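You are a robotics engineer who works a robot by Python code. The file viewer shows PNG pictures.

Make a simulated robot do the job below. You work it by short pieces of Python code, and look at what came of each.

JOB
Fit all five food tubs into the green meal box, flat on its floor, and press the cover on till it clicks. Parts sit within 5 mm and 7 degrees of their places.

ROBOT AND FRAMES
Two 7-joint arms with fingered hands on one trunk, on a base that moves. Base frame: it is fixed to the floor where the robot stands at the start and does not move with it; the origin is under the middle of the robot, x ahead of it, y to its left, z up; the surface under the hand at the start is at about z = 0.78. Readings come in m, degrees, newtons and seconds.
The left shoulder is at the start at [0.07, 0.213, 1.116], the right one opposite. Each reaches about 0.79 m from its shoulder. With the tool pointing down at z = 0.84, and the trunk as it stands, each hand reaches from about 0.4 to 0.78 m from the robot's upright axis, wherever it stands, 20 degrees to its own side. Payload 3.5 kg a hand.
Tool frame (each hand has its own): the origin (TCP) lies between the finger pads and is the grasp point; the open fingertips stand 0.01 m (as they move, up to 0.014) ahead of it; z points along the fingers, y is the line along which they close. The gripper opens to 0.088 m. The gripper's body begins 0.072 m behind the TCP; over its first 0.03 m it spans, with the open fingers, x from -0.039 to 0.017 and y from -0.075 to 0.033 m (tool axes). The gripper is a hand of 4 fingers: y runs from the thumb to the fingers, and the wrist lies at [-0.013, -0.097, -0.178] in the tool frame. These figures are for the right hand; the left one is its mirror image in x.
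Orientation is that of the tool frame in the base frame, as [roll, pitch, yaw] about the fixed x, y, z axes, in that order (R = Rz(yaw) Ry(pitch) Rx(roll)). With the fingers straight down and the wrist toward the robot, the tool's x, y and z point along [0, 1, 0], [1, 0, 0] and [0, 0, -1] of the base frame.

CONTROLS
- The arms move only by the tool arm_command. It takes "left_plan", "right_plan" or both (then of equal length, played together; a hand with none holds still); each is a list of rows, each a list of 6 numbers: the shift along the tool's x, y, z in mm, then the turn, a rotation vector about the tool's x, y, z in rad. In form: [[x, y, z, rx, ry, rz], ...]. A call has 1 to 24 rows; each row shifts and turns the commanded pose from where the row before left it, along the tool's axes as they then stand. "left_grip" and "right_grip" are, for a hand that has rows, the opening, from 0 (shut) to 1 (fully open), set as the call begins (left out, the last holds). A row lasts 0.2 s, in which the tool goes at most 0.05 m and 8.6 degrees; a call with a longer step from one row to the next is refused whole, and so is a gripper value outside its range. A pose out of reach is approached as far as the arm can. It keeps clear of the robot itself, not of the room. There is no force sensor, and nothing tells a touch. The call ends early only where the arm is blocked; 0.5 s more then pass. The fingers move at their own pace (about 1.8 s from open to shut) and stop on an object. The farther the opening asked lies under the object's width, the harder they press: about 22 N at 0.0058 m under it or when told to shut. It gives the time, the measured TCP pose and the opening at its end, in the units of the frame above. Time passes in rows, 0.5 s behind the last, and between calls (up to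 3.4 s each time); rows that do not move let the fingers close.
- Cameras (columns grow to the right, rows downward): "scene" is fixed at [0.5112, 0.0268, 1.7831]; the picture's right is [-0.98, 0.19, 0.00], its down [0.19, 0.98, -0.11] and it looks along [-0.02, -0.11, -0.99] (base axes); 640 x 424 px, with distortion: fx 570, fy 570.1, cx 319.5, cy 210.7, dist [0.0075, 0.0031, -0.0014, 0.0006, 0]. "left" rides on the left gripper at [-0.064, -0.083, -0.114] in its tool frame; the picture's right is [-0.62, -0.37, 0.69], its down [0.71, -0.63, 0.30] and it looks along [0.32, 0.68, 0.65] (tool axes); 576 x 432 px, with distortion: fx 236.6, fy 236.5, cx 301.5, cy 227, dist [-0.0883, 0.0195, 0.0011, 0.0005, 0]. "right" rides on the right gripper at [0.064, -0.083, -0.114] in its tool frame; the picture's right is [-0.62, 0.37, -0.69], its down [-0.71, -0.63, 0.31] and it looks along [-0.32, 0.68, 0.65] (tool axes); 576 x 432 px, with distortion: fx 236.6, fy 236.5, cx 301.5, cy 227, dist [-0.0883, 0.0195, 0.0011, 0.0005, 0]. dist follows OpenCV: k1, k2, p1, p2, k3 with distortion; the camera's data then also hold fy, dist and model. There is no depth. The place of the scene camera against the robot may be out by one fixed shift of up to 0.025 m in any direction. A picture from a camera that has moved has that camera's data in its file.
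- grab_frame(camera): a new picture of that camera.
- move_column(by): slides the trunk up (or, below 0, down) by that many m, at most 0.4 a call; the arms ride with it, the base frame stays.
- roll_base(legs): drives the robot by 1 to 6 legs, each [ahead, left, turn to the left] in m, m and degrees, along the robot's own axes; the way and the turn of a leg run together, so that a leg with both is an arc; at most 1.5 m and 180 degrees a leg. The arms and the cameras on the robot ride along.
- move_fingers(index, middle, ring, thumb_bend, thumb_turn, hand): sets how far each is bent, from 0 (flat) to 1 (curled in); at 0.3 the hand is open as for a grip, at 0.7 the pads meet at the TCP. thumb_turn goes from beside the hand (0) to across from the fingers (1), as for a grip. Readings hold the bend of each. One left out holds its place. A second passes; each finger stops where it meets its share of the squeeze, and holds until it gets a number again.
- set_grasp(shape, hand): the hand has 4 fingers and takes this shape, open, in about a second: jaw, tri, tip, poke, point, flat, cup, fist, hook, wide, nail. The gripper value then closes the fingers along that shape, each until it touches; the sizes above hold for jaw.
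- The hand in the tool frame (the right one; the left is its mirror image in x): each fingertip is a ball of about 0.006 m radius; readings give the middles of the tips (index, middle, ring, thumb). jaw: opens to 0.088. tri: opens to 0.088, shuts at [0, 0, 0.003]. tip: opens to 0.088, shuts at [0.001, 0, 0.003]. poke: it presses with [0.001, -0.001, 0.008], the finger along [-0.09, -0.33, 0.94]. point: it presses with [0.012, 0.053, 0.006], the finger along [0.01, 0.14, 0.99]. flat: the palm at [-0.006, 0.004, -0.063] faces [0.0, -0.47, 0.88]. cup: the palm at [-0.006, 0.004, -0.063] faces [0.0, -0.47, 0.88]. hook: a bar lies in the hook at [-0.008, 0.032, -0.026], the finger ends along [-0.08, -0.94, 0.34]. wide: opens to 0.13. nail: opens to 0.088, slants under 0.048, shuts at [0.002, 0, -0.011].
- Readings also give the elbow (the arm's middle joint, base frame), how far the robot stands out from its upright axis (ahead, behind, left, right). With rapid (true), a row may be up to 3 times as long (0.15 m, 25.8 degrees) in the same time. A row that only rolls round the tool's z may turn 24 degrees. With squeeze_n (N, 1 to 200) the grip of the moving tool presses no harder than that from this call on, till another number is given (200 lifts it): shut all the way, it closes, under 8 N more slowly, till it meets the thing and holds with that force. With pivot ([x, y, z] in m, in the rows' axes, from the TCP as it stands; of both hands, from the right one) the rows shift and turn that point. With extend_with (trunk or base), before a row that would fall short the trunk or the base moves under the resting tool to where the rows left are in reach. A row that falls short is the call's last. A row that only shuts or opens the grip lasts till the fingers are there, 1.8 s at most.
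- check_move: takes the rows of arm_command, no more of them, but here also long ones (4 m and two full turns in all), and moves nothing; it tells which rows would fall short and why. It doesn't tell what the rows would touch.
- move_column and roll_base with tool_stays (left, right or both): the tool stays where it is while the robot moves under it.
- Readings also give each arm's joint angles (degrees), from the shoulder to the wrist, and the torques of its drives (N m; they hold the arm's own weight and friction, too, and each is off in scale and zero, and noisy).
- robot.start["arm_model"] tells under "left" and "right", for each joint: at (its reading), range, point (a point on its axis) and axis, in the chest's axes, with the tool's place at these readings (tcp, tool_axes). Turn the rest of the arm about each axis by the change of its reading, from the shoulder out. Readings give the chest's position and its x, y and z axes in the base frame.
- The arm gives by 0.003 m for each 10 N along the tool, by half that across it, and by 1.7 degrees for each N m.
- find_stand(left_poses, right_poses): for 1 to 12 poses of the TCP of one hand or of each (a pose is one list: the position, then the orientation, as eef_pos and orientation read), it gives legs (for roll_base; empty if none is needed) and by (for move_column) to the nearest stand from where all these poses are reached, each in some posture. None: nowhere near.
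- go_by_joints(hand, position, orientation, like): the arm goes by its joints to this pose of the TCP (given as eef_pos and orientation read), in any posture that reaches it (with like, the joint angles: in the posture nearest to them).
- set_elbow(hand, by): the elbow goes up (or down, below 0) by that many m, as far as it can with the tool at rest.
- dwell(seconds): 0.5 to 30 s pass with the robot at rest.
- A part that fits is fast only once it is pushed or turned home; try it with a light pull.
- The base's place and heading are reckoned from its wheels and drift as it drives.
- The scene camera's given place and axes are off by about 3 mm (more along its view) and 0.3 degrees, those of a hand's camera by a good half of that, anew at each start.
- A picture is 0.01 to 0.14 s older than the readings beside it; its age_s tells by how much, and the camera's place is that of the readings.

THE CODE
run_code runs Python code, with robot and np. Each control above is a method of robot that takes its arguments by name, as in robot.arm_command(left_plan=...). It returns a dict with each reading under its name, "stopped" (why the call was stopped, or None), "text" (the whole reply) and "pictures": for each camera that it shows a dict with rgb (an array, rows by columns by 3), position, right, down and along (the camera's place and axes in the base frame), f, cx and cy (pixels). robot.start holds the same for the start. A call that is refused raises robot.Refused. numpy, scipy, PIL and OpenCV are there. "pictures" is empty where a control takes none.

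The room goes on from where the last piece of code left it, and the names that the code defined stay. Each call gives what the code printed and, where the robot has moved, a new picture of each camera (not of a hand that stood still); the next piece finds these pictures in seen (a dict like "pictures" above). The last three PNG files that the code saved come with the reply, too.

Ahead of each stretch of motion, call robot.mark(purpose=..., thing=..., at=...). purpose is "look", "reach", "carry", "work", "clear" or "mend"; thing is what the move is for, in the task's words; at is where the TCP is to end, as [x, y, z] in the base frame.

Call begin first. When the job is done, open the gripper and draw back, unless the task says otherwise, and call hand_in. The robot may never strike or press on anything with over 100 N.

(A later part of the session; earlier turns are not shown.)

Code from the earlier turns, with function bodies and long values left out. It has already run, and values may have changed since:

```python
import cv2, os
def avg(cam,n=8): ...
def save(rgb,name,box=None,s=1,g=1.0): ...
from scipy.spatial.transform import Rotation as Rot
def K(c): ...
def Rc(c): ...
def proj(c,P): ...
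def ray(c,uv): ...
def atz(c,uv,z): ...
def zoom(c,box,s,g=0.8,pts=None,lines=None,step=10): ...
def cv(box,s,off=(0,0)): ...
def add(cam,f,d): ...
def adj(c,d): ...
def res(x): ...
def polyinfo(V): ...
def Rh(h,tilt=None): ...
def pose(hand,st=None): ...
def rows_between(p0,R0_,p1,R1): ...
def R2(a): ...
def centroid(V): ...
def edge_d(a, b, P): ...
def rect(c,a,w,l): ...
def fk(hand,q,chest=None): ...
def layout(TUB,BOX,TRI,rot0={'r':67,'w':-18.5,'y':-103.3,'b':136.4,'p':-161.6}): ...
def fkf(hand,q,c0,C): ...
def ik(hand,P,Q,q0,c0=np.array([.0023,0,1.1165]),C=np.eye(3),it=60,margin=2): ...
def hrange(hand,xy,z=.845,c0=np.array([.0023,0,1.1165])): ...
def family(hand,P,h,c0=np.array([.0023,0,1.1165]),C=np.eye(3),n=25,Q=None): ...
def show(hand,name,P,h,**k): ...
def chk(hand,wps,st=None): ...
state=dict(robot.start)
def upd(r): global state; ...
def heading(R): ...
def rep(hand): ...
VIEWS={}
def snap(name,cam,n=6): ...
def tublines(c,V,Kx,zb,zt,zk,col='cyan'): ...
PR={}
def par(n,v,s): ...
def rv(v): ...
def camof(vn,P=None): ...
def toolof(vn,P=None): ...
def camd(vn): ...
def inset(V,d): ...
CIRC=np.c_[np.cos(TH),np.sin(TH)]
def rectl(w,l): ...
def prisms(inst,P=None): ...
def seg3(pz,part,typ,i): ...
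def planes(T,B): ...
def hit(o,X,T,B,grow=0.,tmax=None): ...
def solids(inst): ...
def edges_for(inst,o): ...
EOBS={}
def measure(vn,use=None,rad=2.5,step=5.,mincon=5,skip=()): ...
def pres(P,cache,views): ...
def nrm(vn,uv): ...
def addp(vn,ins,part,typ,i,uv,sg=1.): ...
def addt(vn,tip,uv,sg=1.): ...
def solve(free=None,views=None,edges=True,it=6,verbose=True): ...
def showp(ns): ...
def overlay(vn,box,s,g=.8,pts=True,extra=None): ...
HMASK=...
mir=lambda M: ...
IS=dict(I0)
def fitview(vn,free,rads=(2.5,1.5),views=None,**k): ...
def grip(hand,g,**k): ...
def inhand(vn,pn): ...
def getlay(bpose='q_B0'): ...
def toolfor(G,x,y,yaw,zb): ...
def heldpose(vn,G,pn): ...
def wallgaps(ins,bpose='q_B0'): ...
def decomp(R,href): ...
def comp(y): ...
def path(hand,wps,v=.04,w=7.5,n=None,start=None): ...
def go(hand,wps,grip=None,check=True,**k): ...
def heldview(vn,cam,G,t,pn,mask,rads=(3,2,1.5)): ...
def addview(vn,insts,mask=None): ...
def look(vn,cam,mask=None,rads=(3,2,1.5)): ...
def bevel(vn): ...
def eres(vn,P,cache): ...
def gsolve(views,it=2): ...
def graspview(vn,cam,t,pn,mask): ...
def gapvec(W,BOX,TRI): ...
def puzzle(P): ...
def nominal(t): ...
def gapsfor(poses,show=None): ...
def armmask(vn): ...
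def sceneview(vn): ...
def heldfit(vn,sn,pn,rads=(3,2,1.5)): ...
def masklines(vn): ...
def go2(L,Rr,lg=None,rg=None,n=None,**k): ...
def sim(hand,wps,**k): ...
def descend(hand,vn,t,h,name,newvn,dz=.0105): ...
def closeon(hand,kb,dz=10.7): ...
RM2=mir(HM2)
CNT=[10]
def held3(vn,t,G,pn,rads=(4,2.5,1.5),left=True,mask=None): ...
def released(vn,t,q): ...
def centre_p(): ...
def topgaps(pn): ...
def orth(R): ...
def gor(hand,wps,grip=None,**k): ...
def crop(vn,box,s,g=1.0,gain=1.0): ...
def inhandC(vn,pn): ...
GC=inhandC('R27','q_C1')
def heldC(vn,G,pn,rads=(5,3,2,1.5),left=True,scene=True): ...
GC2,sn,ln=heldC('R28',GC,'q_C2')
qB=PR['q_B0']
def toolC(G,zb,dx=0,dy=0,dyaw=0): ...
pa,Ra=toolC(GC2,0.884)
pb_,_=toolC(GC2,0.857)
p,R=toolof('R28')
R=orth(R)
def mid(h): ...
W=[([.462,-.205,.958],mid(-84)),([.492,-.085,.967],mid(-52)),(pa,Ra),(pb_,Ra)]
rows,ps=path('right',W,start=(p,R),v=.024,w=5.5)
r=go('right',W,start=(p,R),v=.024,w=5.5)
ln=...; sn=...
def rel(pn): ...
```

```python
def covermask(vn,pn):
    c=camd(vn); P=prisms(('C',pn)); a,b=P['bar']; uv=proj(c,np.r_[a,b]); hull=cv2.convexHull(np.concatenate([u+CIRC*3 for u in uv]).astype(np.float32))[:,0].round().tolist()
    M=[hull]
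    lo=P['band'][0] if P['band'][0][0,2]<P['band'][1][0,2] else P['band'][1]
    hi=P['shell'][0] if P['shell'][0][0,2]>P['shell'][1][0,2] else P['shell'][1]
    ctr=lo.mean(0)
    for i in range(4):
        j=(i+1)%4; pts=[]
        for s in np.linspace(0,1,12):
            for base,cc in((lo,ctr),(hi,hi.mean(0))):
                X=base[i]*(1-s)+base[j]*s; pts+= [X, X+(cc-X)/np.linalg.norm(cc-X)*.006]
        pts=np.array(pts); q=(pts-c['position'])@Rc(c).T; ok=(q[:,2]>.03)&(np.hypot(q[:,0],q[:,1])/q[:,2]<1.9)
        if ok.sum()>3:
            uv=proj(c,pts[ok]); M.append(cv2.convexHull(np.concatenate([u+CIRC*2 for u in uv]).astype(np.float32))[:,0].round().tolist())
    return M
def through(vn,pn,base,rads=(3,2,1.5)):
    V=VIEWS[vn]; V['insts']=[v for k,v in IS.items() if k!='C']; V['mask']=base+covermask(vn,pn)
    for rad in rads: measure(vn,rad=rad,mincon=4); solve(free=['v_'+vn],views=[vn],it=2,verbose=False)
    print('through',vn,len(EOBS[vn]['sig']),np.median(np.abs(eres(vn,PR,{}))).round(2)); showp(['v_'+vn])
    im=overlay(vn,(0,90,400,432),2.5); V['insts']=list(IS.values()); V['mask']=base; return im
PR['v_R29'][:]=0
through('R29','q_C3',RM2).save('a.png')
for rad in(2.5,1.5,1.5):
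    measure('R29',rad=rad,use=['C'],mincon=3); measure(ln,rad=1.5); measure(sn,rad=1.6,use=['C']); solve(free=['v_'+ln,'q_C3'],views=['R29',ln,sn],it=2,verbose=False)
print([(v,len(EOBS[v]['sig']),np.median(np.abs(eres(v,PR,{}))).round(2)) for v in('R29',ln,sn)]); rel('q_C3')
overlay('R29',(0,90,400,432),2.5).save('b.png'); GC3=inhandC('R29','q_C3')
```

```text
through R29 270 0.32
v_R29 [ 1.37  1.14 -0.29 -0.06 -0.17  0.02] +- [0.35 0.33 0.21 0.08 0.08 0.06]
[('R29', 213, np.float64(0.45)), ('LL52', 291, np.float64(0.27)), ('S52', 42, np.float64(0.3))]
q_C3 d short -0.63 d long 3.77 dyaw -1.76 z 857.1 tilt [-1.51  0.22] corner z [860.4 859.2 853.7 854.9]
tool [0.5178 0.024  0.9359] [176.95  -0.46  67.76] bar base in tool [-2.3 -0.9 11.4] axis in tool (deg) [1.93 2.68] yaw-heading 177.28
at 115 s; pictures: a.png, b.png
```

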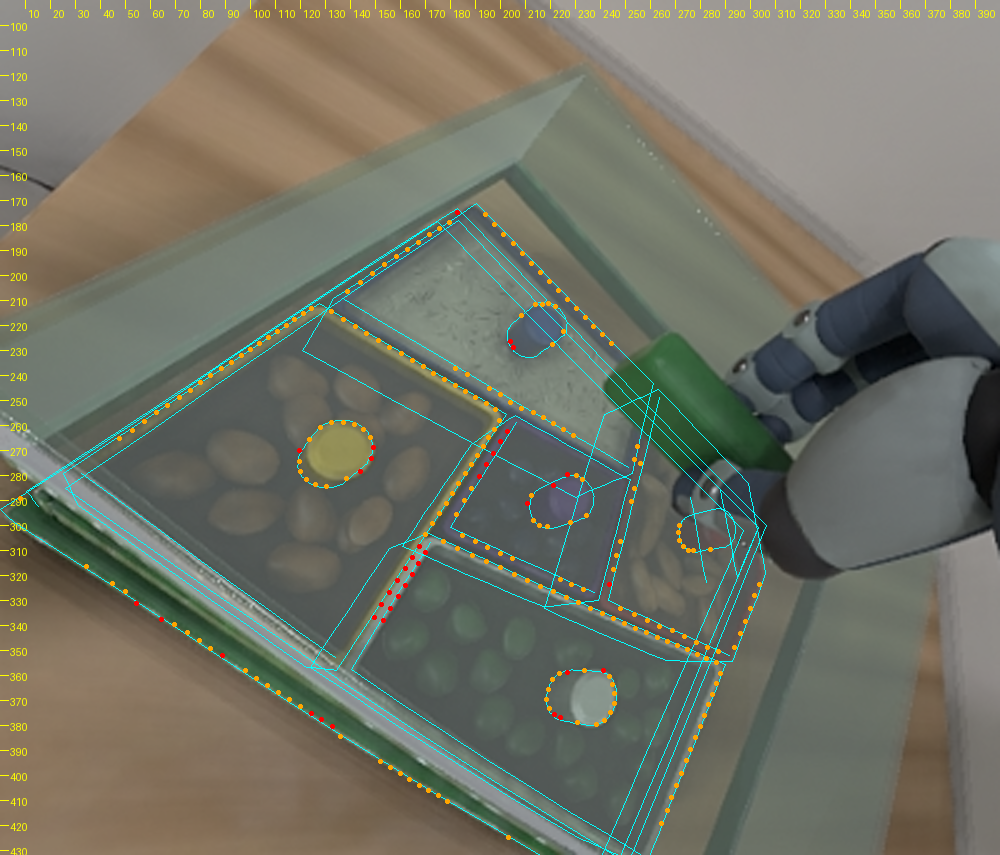

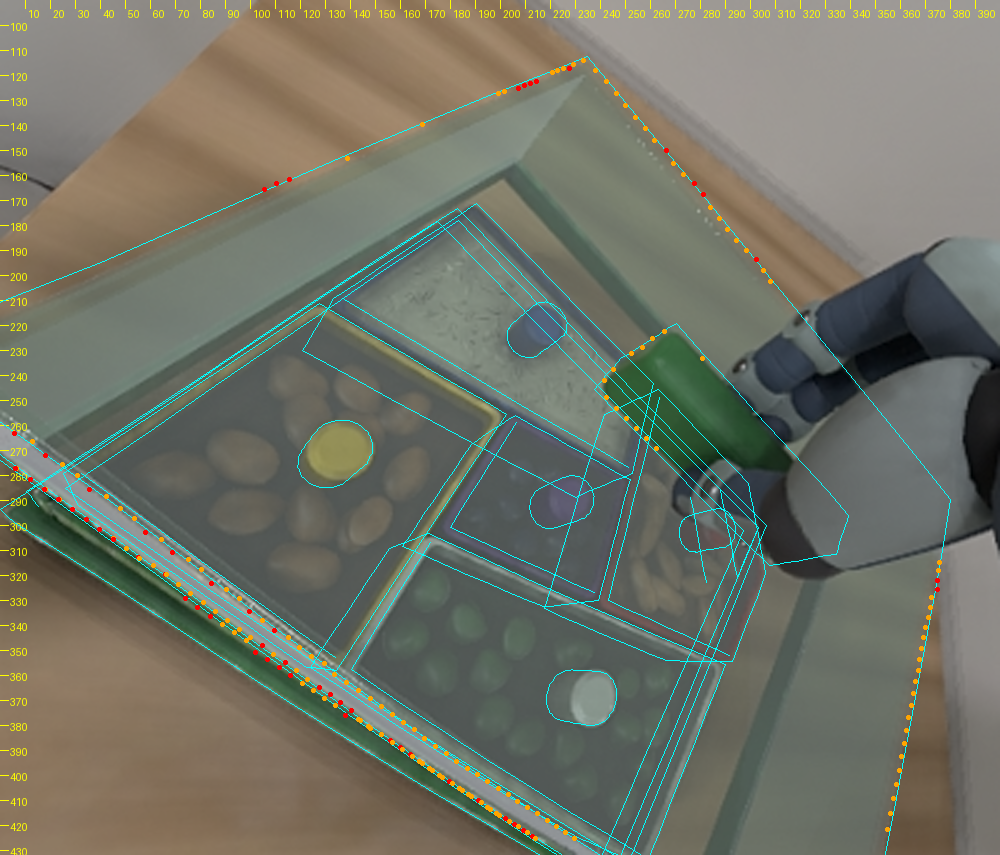

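```python
PR['q_C3'][5]=0.4; GC3=inhandC('R29','q_C3')
p,R=toolof('R29'); R=orth(R)
p1,R1=toolC(GC3,0.8545); p2,_=toolC(GC3,0.848); p3,_=toolC(GC3,0.8335)
robot.mark(purpose='carry',thing='cover',at=[float(a) for a in p3])
r=go('right',[(p1,R1),(p2,R1),(p3,R1)],start=(p,R),v=.005,w=1.2)
def heldC2(vn,G,pn):
    CNT[0]+=1; sn='S%d'%CNT[0]; ln='LL%d'%CNT[0]
    snap(vn,'right'); addview(vn,[],RM2); heldpose(vn,G,pn); IS['C']=('C',pn); addview(vn,IS.values(),RM2)
    im=through(vn,pn,RM2); heldpose(vn,G,pn); rel(pn)
    sceneview(sn); snap(ln,'left'); addview(ln,IS.values(),HMASK); VIEWS[ln]['mask']=HMASK+armmask(ln)
    for rad in(3,2,1.5): measure(ln,rad=rad); measure(sn,rad=1.6,use=['C']); solve(free=['v_'+ln,pn],views=[ln,sn],it=2,verbose=False)
    print('left+scene'); rel(pn); qa=PR[pn].copy()
    for rad in(2,1.5):
        measure(vn,rad=rad,use=['C'],mincon=3); measure(ln,rad=1.5); measure(sn,rad=1.6,use=['C']); solve(free=['v_'+ln,pn],views=[vn,ln,sn],it=2,verbose=False)
    print([(v,len(EOBS[v]['sig']),np.median(np.abs(eres(v,PR,{}))).round(2)) for v in(vn,ln,sn)]); rel(pn); showp(['v_'+ln])
    return inhandC(vn,pn),sn,ln
if r is not None:
    GC4,sn,ln=heldC2('R30',GC3,'q_C4')
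    overlay('R30',(0,90,400,432),2.5).save('a.png'); overlay(ln,(270,0,576,270),3.5).save('b.png'); crop(ln,(290,0,550,250),4,1.0,1.4).save('c.png')
```

```text
tool [0.5178 0.024  0.9359] [176.95  -0.46  67.76] bar base in tool [-2.3 -0.7 11.5] axis in tool (deg) [2.   2.85] yaw-heading 177.28
rows 8 took 2.1 aim [  0.5181   0.0256   0.9124 -20.5366   0.875   -3.3695]
right t 116.8 [0.5192, 0.0252, 0.9235] [176.5, -2.2, 69.1] w 0.0087 elbow [0.293, -0.123, 1.2624] q [141.1, -13.1, 55.9, 100.8, 62.9, -9.5, 38.3] chest [0.0352, 0.0024, 1.054]
  tips [[0.0055, 0.009, 0.0032], [-0.009, 0.0091, 0.0032], [-0.0215, -0.0032, -0.0553], [-0.0027, -0.0115, 0.0018]] bend [0.67, 0.67, 1.0, 0.65, 1.0]
  > right joints allow a turn about the tool's z of: [0.0, -230.0]
  > stands out: [0.53, 0.265, 0.535, 0.275]
through R30 227 0.3
v_R30 [ 1.03  1.64  0.34 -0.2  -0.23 -0.06] +- [0.33 0.33 0.22 0.09 0.08 0.06]
q_C4 d short -0.96 d long 0.43 dyaw -0.54 z 844.5 tilt [-0.28 -0.78] corner z [845.6 843.3 843.5 845.8]
left+scene
q_C4 d short 0.51 d long -2.14 dyaw 0.68 z 845.5 tilt [ 1.76 -1.94] corner z [842.6 839.5 848.4 851.5]
[('R30', 190, np.float64(0.62)), ('LL53', 200, np.float64(0.47)), ('S53', 44, np.float64(0.74))]
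q_C4 d short 0.77 d long -1.85 dyaw 0.48 z 846.8 tilt [ 1.54 -1.94] corner z [844.4 841.  849.2 852.5]
v_LL53 [-0.11 -0.75  0.89  0.03  0.08 -0.19] +- [0.42 0.37 0.45 0.08 0.08 0.08]
tool [0.5178 0.0252 0.9235] [176.32  -2.02  69.01] bar base in tool [-2.3 -2.7  9.1] axis in tool (deg) [-0.11  2.42] yaw-heading 178.38
at 117 s; pictures: scene, right, a.png, b.png, c.png
```

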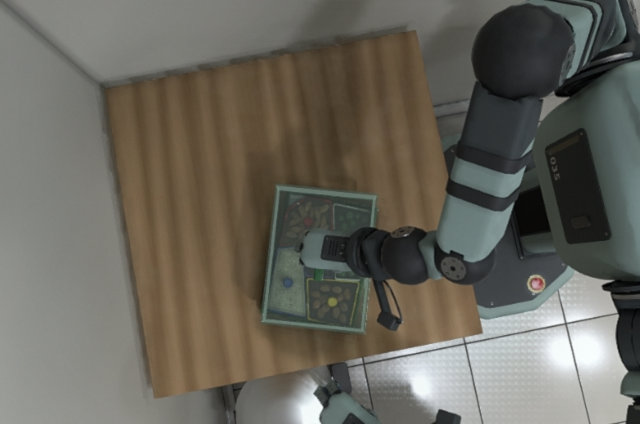

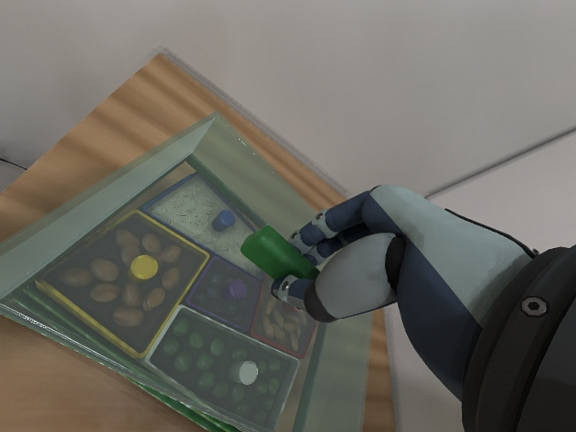

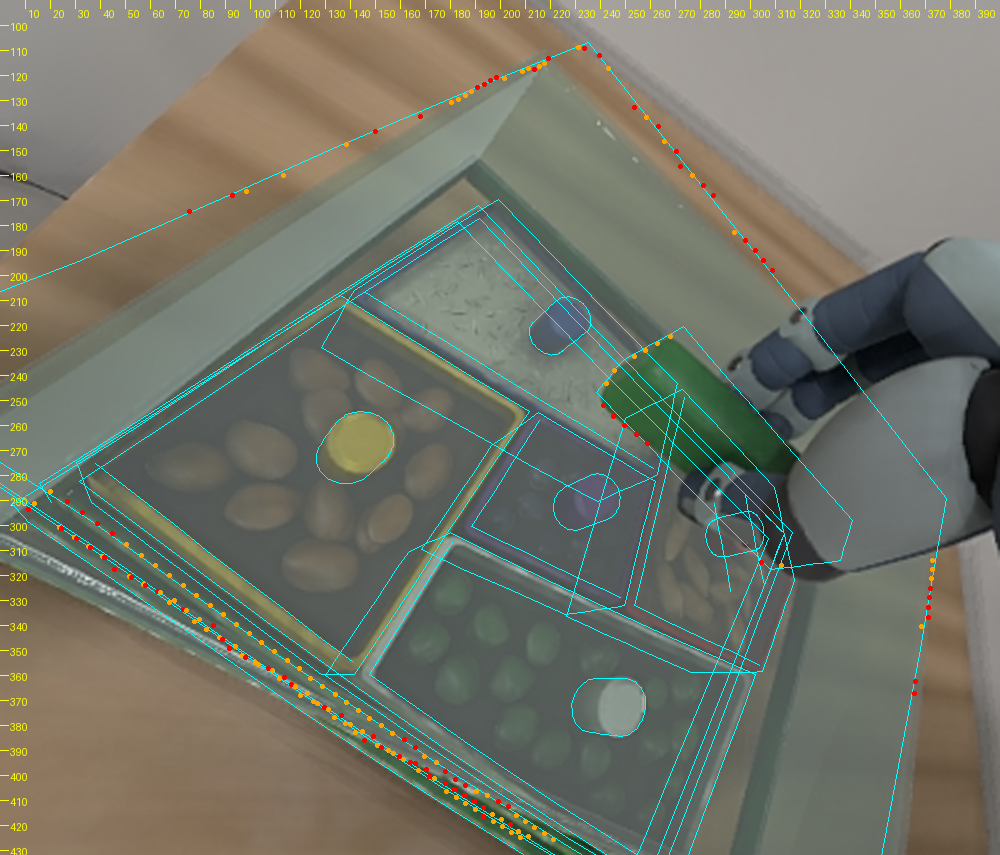

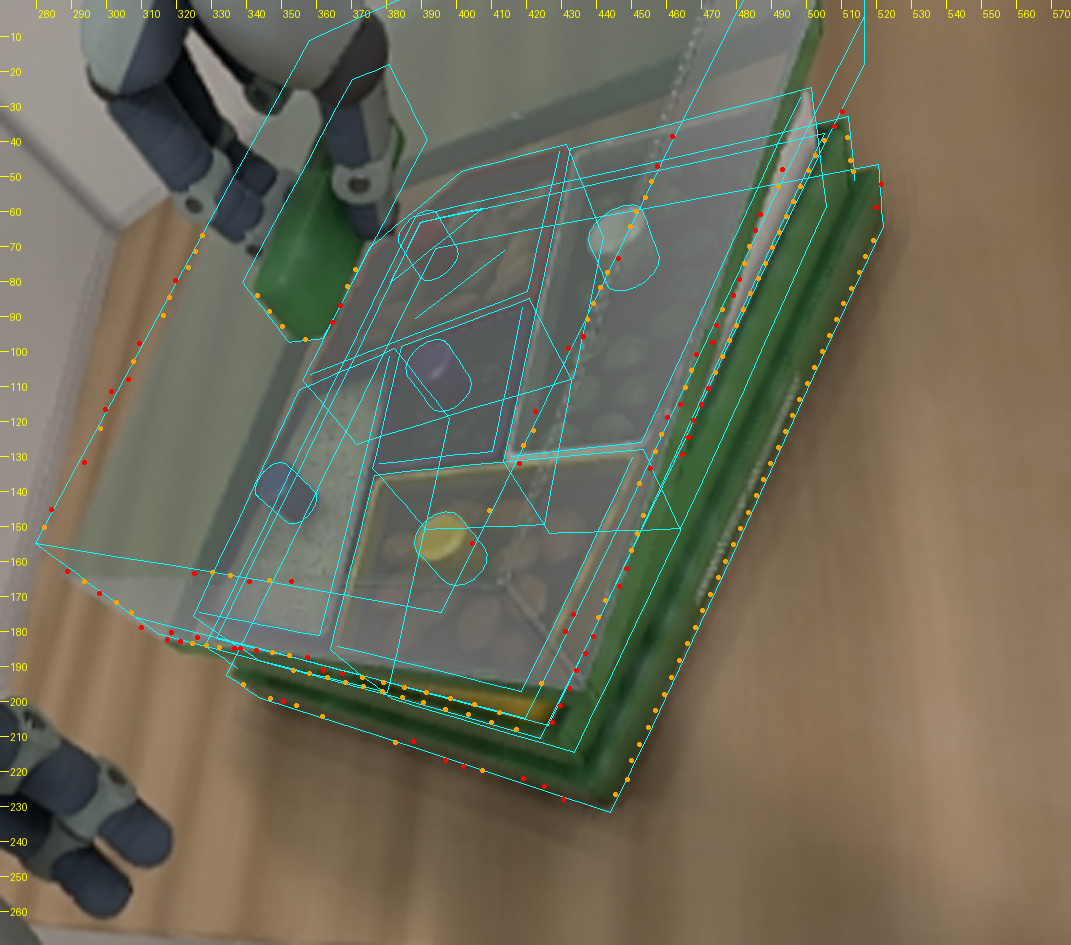

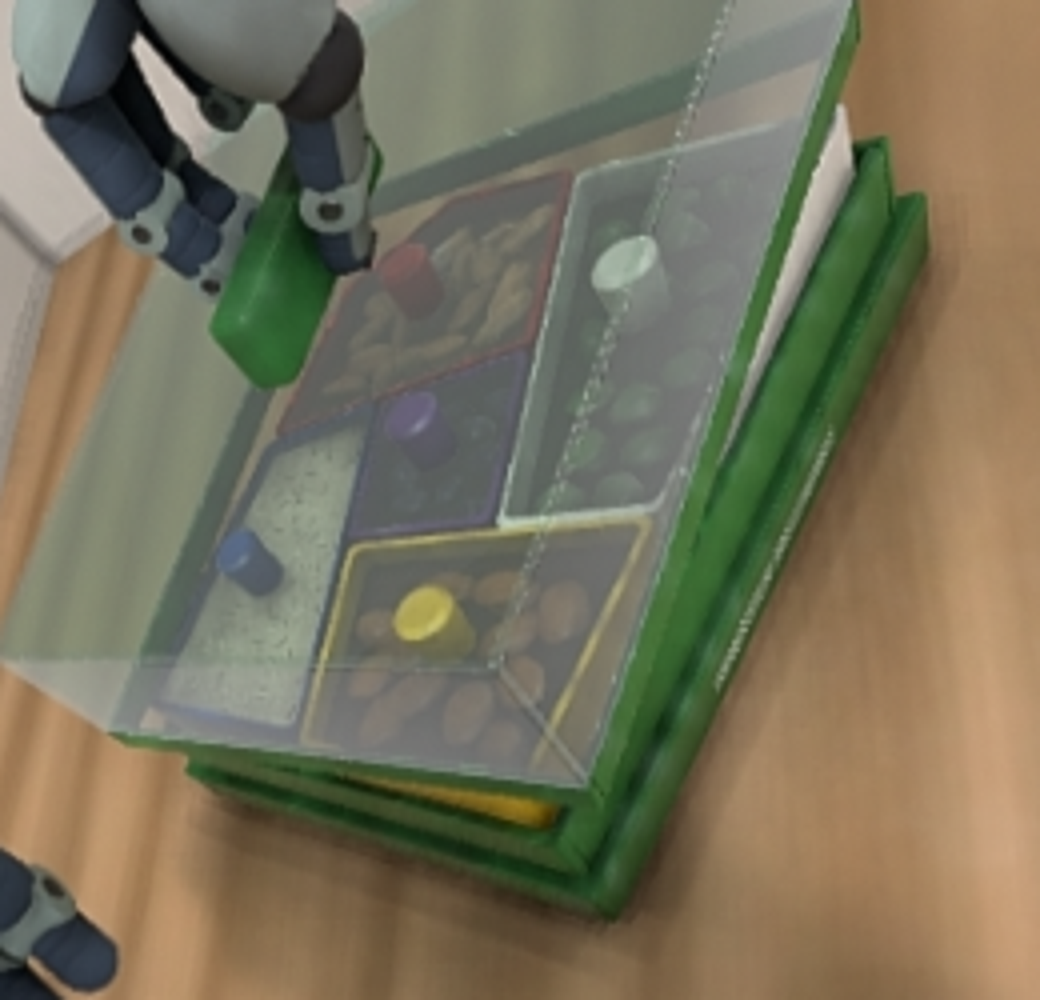

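```python
print(state['right_joint torques'], state['robot x, y, heading'])
PR['q_C4'][:]=[.5175,.0245,163.8,.8465,0,0]
for rad in(5,4,3,2,1.5): measure(ln,rad=rad); measure(sn,rad=min(rad,2.5),use=['C']); solve(free=['v_'+ln,'q_C4'],views=[ln,sn],it=2,verbose=False)
rel('q_C4')
for rad in(3,2,1.5):
    measure('R30',rad=rad,use=['C'],mincon=3); measure(ln,rad=1.5); measure(sn,rad=1.6,use=['C']); solve(free=['v_'+ln,'q_C4'],views=['R30',ln,sn],it=2,verbose=False)
print([(v,len(EOBS[v]['sig']),np.median(np.abs(eres(v,PR,{}))).round(2)) for v in('R30',ln,sn)]); rel('q_C4'); GC4=inhandC('R30','q_C4')
overlay('R30',(0,90,400,432),2.5).save('a.png'); overlay(ln,(270,0,576,270),3.5).save('b.png'); crop('R30',(220,190,380,340),7,.8,1.4).save('c.png')
```

```text
[0.91, 1.36, 0.8, 0.85, -1.11, -1.37, -0.02] [0.0337, 0.0023, -0.1]
q_C4 d short 0.66 d long 1.14 dyaw 6.17 z 845.9 tilt [0.06 0.76] corner z [845.2 847.2 846.6 844.5]
[('R30', 238, np.float64(0.35)), ('LL53', 260, np.float64(0.23)), ('S53', 36, np.float64(0.23))]
q_C4 d short 0.08 d long 1.49 dyaw 6.17 z 845.3 tilt [0.06 0.49] corner z [844.8 846.1 845.8 844.5]
tool [0.5178 0.0252 0.9235] [176.32  -2.02  69.01] bar base in tool [-3.1 -0.2 10.7] axis in tool (deg) [2.13 4.15] yaw-heading 184.06
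at 117 s; pictures: a.png, b.png, c.png
```

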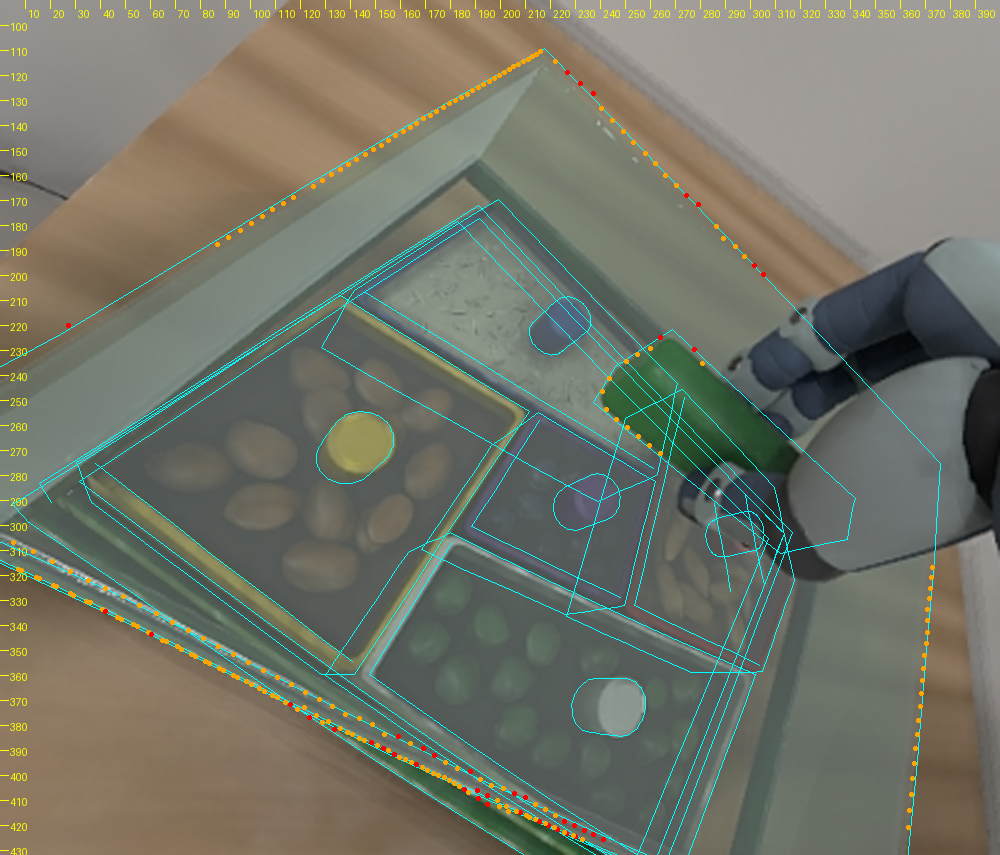

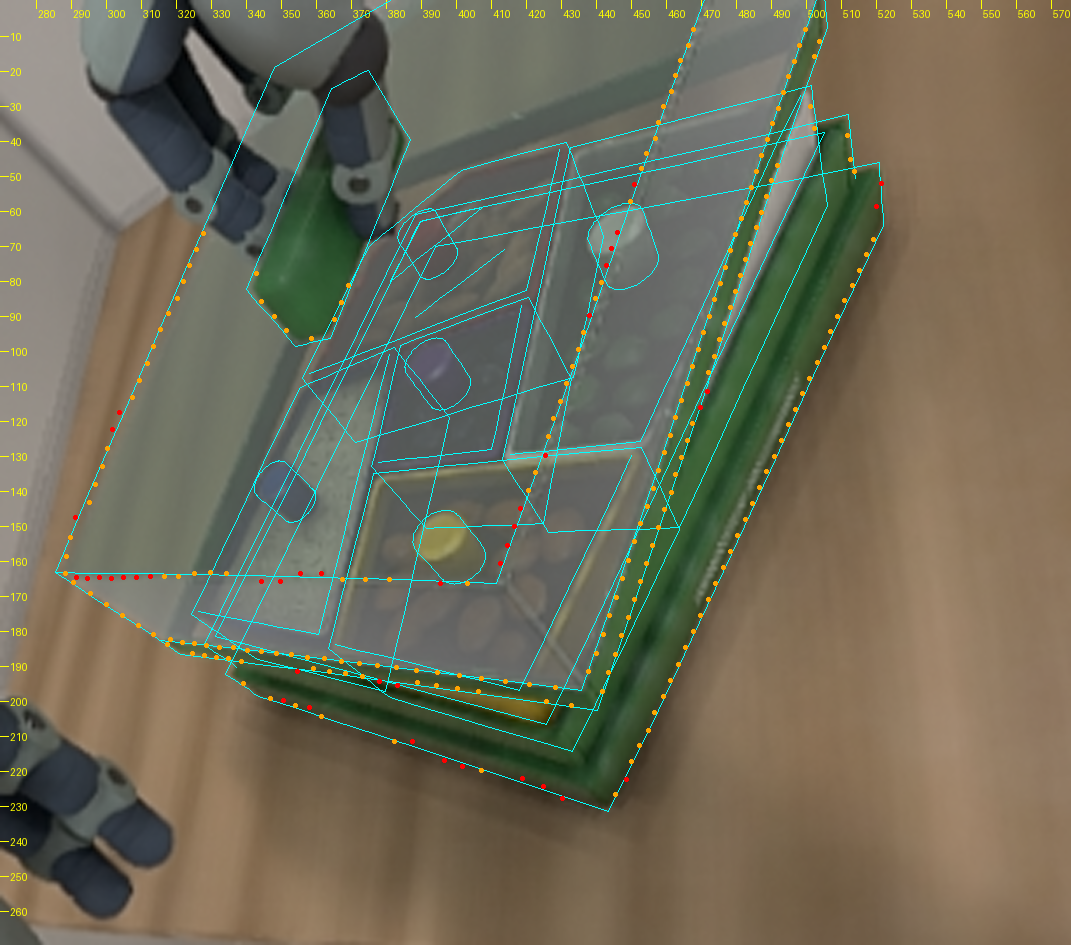

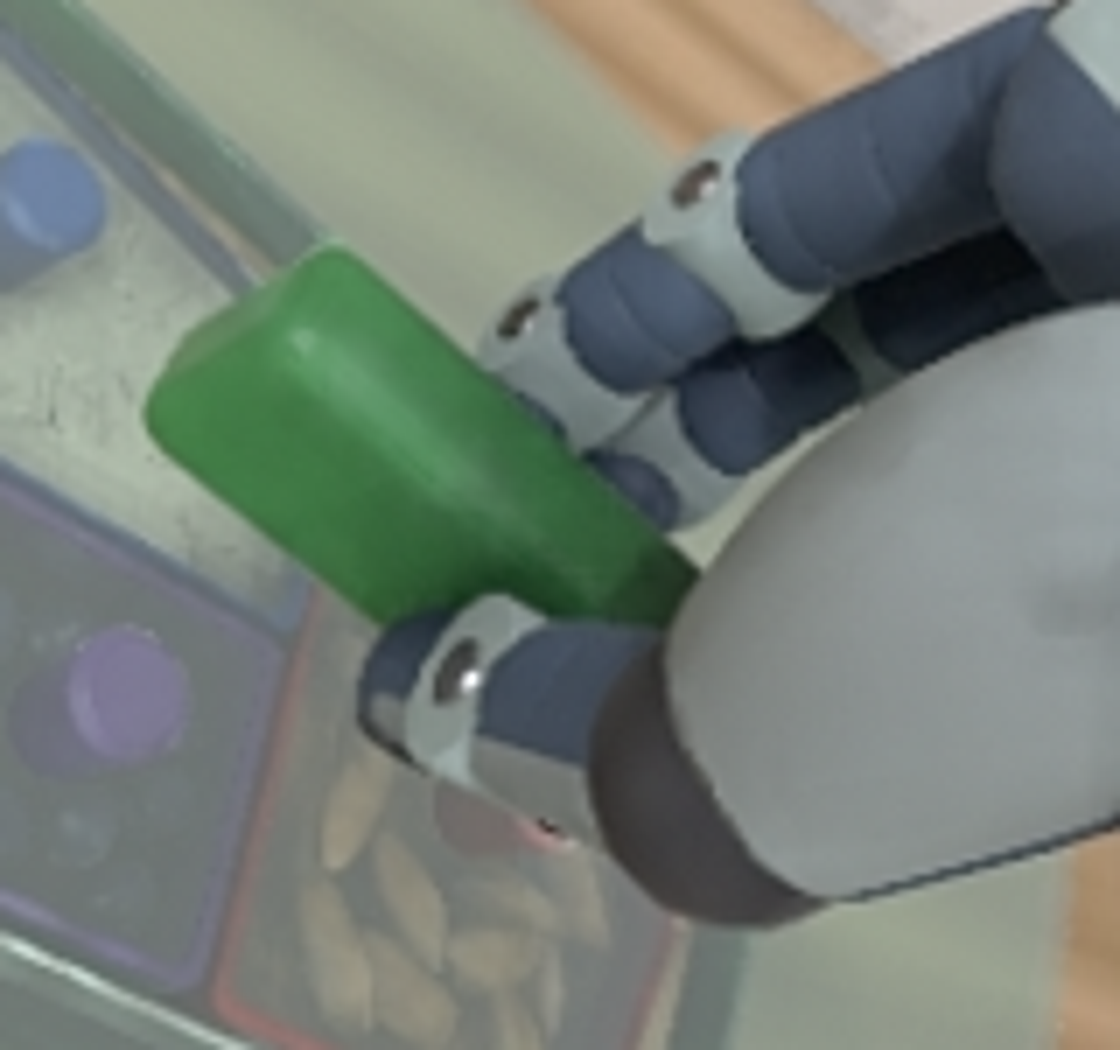

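```python
p,R=toolof('R30'); R=orth(R)
robot.mark(purpose='mend',thing='cover',at=[.518,.025,.933])
up=lambda d,R:[float(a) for a in R.T@np.array([0,0,d])]+[0,0,0]
r=upd(robot.arm_command(right_plan=[up(d,R) for d in(4,5,4,3,2.5,1.5,.7)])); rep('right')
def quick(tag,pn,q0,rads=(5,3,2,1.5),yaws=None):
    """cover pose from the left and scene pictures"""
    sn,ln='S'+tag,'LL'+tag
    par(pn,q0,[.01,.01,10,.005,5,5]); IS['C']=('C',pn)
    sceneview(sn); snap(ln,'left'); addview(ln,IS.values(),HMASK); VIEWS[ln]['mask']=HMASK+armmask(ln); best=None
    for dy in (yaws or [0]):
        PR[pn][:]=q0; PR[pn][2]+=dy; PR['v_'+ln][:]=0
        for rad in rads: measure(ln,rad=rad); measure(sn,rad=min(rad,2.2),use=['C']); solve(free=['v_'+ln,pn],views=[ln,sn],it=2,verbose=False)
        sc=(np.abs(eres(ln,PR,{}))<.4).sum()+(np.abs(eres(sn,PR,{}))<.4).sum()
        if best is None or sc>best[0]: best=(sc,PR[pn].copy(),PR['v_'+ln].copy())
    PR[pn][:]=best[1]; PR['v_'+ln][:]=best[2]; measure(ln,rad=1.5); measure(sn,rad=1.6,use=['C'])
    print('t',state['time'],'score',best[0],end=' '); rel(pn); return sn,ln
p,R=pose('right'); zb=p[2]-.079
sn,ln=quick('60','q_C5',[.5175,.0245,qB[2],zb,0,0],yaws=[-3,0,3,6])
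overlay(ln,(270,0,576,270),3).save('a.png')
```

```text
right t 118.5 [0.5183, 0.0248, 0.932] [176.9, -1.7, 69.1] w 0.0084 elbow [0.2916, -0.1249, 1.2704] q [142.7, -12.6, 56.6, 100.8, 63.2, -11.2, 37.3] chest [0.0378, 0.0018, 1.0535]
  tips [[0.0055, 0.009, 0.0032], [-0.009, 0.0091, 0.0032], [-0.0215, -0.0032, -0.0553], [-0.0025, -0.0109, 0.0027]] bend [0.67, 0.67, 1.0, 0.65, 1.0]
t 118.5 score 237 q_C5 d short 0.51 d long 0.34 dyaw 4.87 z 854.1 tilt [0.43 0.36] corner z [852.9 854.2 855.4 854. ]
at 118 s; pictures: scene, right, a.png
```

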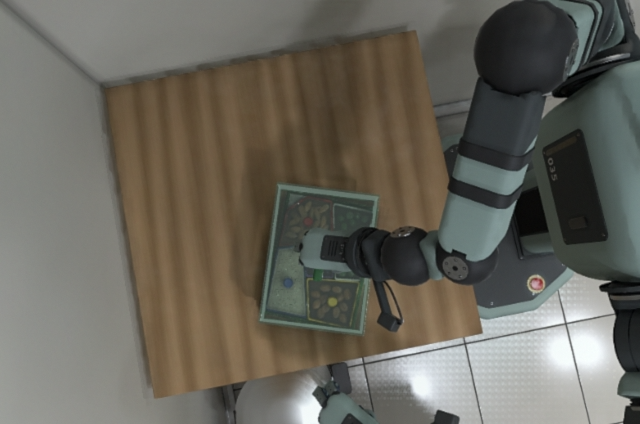

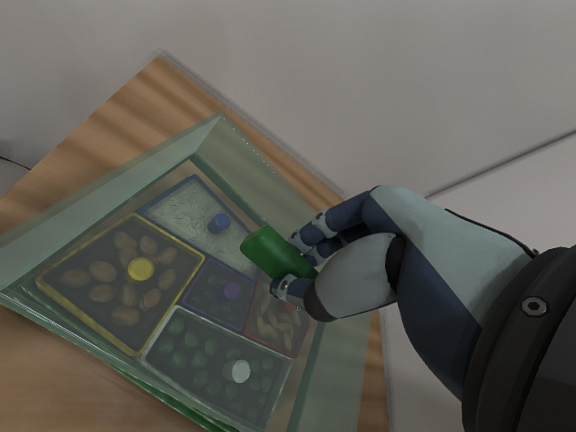

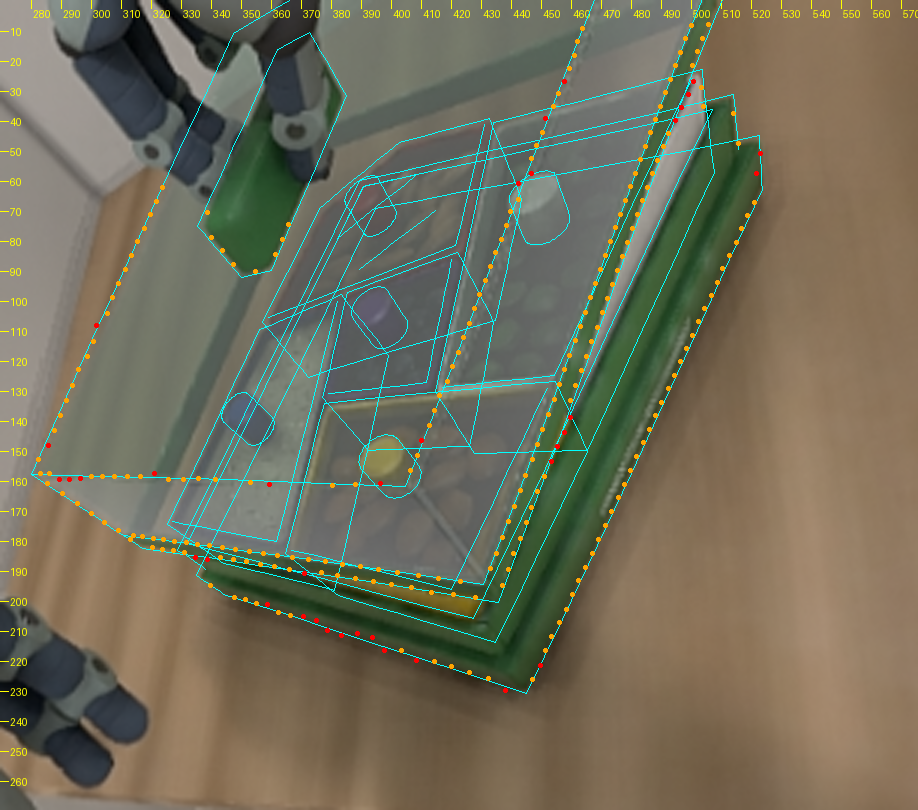

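```python
for i in range(4):
    r=upd(robot.dwell(seconds=0.5)); print(state['right_fingertips'],state['right_eef_pos'],state['right_orientation'])
    sn,ln=quick('6%d'%(i+1),'q_C5',PR['q_C5'].copy(),yaws=[-3,0,3])
```

```text
[[0.0055, 0.009, 0.0032], [-0.009, 0.0091, 0.0032], [-0.0215, -0.0032, -0.0553], [-0.0025, -0.0109, 0.0027]] [0.5184, 0.0248, 0.932] [176.8, -1.8, 69.3]
t 119.0 score 234 q_C5 d short 0.26 d long 0.29 dyaw 4.87 z 854.1 tilt [0.57 0.23] corner z [852.6 853.7 855.5 854.4]
[[0.0055, 0.009, 0.0032], [-0.009, 0.0091, 0.0032], [-0.0215, -0.0032, -0.0553], [-0.0025, -0.0109, 0.0027]] [0.5184, 0.025, 0.9321] [176.8, -1.8, 69.3]
t 119.5 score 227 q_C5 d short 0.47 d long 0.07 dyaw 4.83 z 854.3 tilt [0.42 0.3 ] corner z [853.1 854.3 855.5 854.3]
[[0.0055, 0.009, 0.0032], [-0.009, 0.0091, 0.0032], [-0.0215, -0.0032, -0.0553], [-0.0025, -0.0109, 0.0027]] [0.5184, 0.025, 0.9321] [176.9, -1.7, 69.2]
t 120.0 score 238 q_C5 d short 0.69 d long 0.09 dyaw 5.33 z 854.5 tilt [0.47 0.34] corner z [853.2 854.5 855.8 854.5]
[[0.0055, 0.009, 0.0032], [-0.009, 0.0091, 0.0032], [-0.0215, -0.0032, -0.0553], [-0.0025, -0.0109, 0.0027]] [0.5184, 0.025, 0.932] [177.0, -1.8, 69.2]
t 120.5 score 230 q_C5 d short 0.55 d long 0.25 dyaw 5.36 z 854.2 tilt [0.5  0.28] corner z [852.9 854.1 855.6 854.4]
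at 120 s; pictures: scene
```

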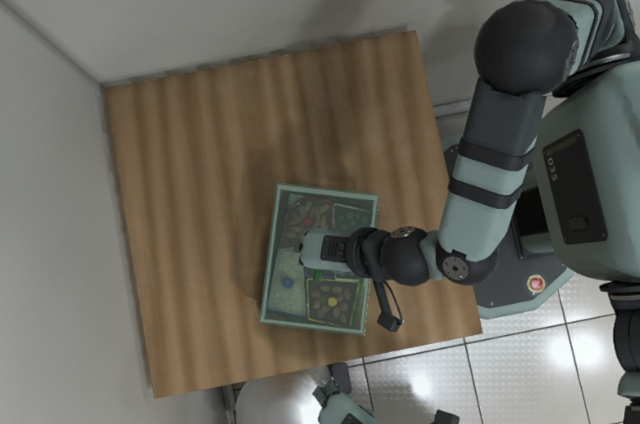

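```python
def objR(q): return rv(np.radians([q[4],q[5],0]))@rv([0,0,np.radians(q[2])])
def smoothrows(q,qt,n,pad=0):
    """rows that take the held thing from pose q to pose qt on a smooth ramp"""
    p,R=pose('right'); R=orth(R); t=np.array([q[0],q[1],q[3]]); tt=np.array([qt[0],qt[1],qt[3]])
    w=Rot.from_matrix(objR(qt)@objR(q).T).as_rotvec(); rows=[]; p0,R0=p,R
    for i in range(1,n+1):
        s=i/n; s=s*s*(3-2*s); D=Rot.from_rotvec(w*s).as_matrix()
        P=t+(tt-t)*s+D@(p0-t); Q=D@R0; rows.append([float(a) for a in rows_between(p,R,P,Q)]); p,R=P,Q
    return rows+[[0]*6]*pad,p
q=PR['q_C5'].copy(); q[2]=qB[2]+5.2
rows,pe=smoothrows(q,[qB[0],qB[1],qB[2],.8535,0,0],8,pad=3)
t=robot.check_move(right_plan=rows)['text']; print(t[:200])
if t.startswith('every row'):
    robot.mark(purpose='mend',thing='cover',at=[float(a) for a in pe])
    r=upd(robot.arm_command(right_plan=rows)); rep('right'); print(r['stopped'])
    sn,ln=quick('65','q_C6',[qB[0],qB[1],qB[2],.8535,0,0],yaws=[-3,0,3])
    r=upd(robot.dwell(seconds=0.5)); sn,ln=quick('66','q_C6',PR['q_C6'].copy(),yaws=[-2,0,2])
    overlay(ln,(270,0,576,270),3).save('a.png')
```

```text
every row is in reach
right fingertips at the last pose, as now bent (base frame): [[0.53, 0.028, 0.929], [0.524, 0.014, 0.928], [0.503, 0.008, 0.985], [0.508, 0.029, 0.928]]
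right t 122.8 [0.5193, 0.0269, 0.9313] [176.7, -1.6, 64.3] w 0.0084 elbow [0.2938, -0.1125, 1.2608] q [141.1, -14.9, 57.5, 97.4, 67.5, -13.5, 39.6] chest [0.0378, 0.0018, 1.0539]
  tips [[0.0055, 0.009, 0.0032], [-0.0087, 0.0103, 0.003], [-0.0215, -0.0032, -0.0553], [-0.003, -0.0109, 0.0022]] bend [0.67, 0.66, 1.0, 0.65, 1.0]
None
t 122.8 score 244 q_C6 d short 0.82 d long 0.17 dyaw 1.87 z 853.0 tilt [0.22 0.41] corner z [852.3 853.6 853.8 852.5]
t 123.3 score 248 q_C6 d short 1.18 d long 0.21 dyaw 1.93 z 853.3 tilt [0.2  0.57] corner z [852.5 854.2 854.1 852.4]
at 123 s; pictures: scene, right, a.png
```

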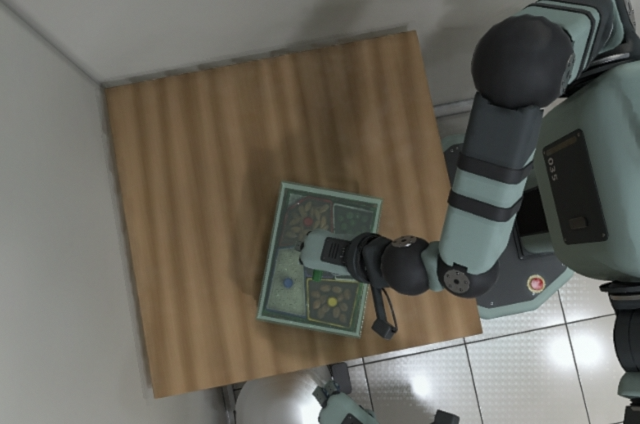

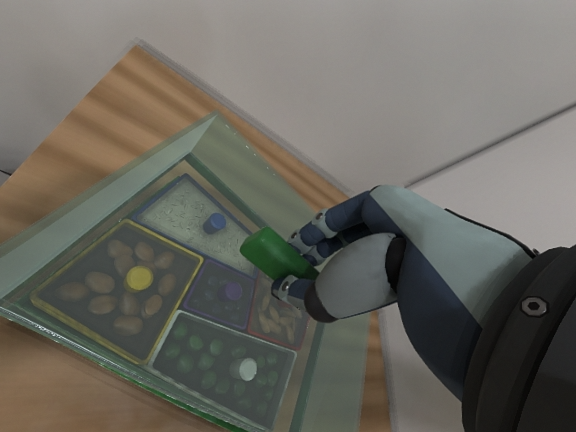

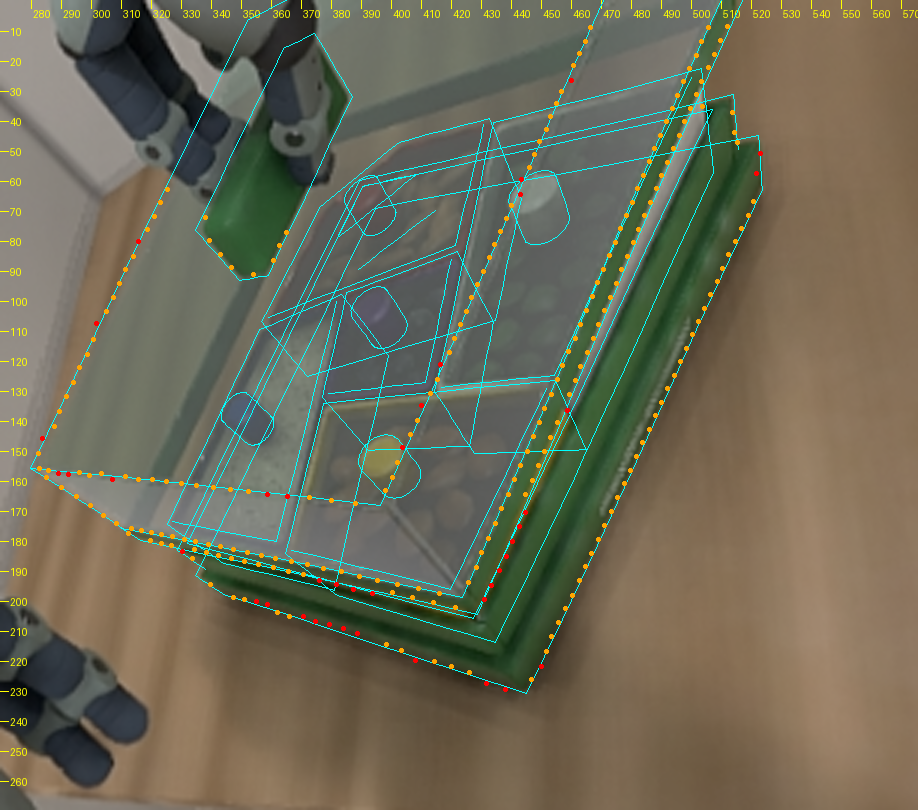

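```python
def multirows(q,legs):
    """legs: (pose, n) in turn, each on a smooth ramp"""
    p,R=pose('right'); R=orth(R); rows=[]; q=np.array(q,float)
    for qt,n in legs:
        t=np.array([q[0],q[1],q[3]]); tt=np.array([qt[0],qt[1],qt[3]]); w=Rot.from_matrix(objR(qt)@objR(q).T).as_rotvec(); p0,R0=p,R
        for i in range(1,n+1):
            s=i/n; s=s*s*(3-2*s); D=Rot.from_rotvec(w*s).as_matrix()
            P=t+(tt-t)*s+D@(p0-t); Q=D@R0; rows.append([float(a) for a in rows_between(p,R,P,Q)]); p,R=P,Q
        q=np.array(qt,float)
    return rows,p
def Qc(z,dyaw=0): return [qB[0],qB[1],qB[2]+dyaw,z,0,0]
q=PR['q_C6'].copy()
rows,pe=multirows(q,[(Qc(.851,-.2),5),(Qc(.838,-.2),6)]); rows+=[[0]*6]
t=robot.check_move(right_plan=rows)['text']; print(t[:200],pe)
if t.startswith('every row'):
    robot.mark(purpose='carry',thing='cover',at=[float(a) for a in pe])
    r=upd(robot.arm_command(right_plan=rows)); rep('right'); print(r['stopped'],state['right_joint torques'])
    sn,ln=quick('67','q_C7',Qc(pose('right')[0][2]-.0785),yaws=[-3,0,3])
    overlay(ln,(270,0,576,270),3).save('a.png'); crop(ln,(290,0,550,250),4,1.0,1.4).save('c.png')
```

```text
every row is in reach
right fingertips at the last pose, as now bent (base frame): [[0.53, 0.027, 0.913], [0.525, 0.013, 0.913], [0.502, 0.009, 0.97], [0.508, 0.029, 0.913]] [0.51970286 0.02681013 0.91602816]
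right t 125.8 [0.5194, 0.0257, 0.9155] [176.0, -1.5, 62.1] w 0.0084 elbow [0.3052, -0.1064, 1.2496] q [136.9, -15.7, 59.0, 95.9, 72.0, -10.9, 41.2] chest [0.0378, 0.0019, 1.0535]
  tips [[0.0055, 0.009, 0.0032], [-0.0087, 0.0103, 0.003], [-0.0215, -0.0032, -0.0553], [-0.003, -0.0109, 0.0022]] bend [0.67, 0.66, 1.0, 0.65, 1.0]
None [12.19, 5.37, 3.02, -3.49, 0.61, 0.51, 0.14]
t 125.8 score 231 q_C7 d short -0.96 d long -0.03 dyaw -0.20 z 837.8 tilt [-0.54 -0.78] corner z [839.4 836.8 836.1 838.7]
at 126 s; pictures: scene, right, a.png, c.png
```

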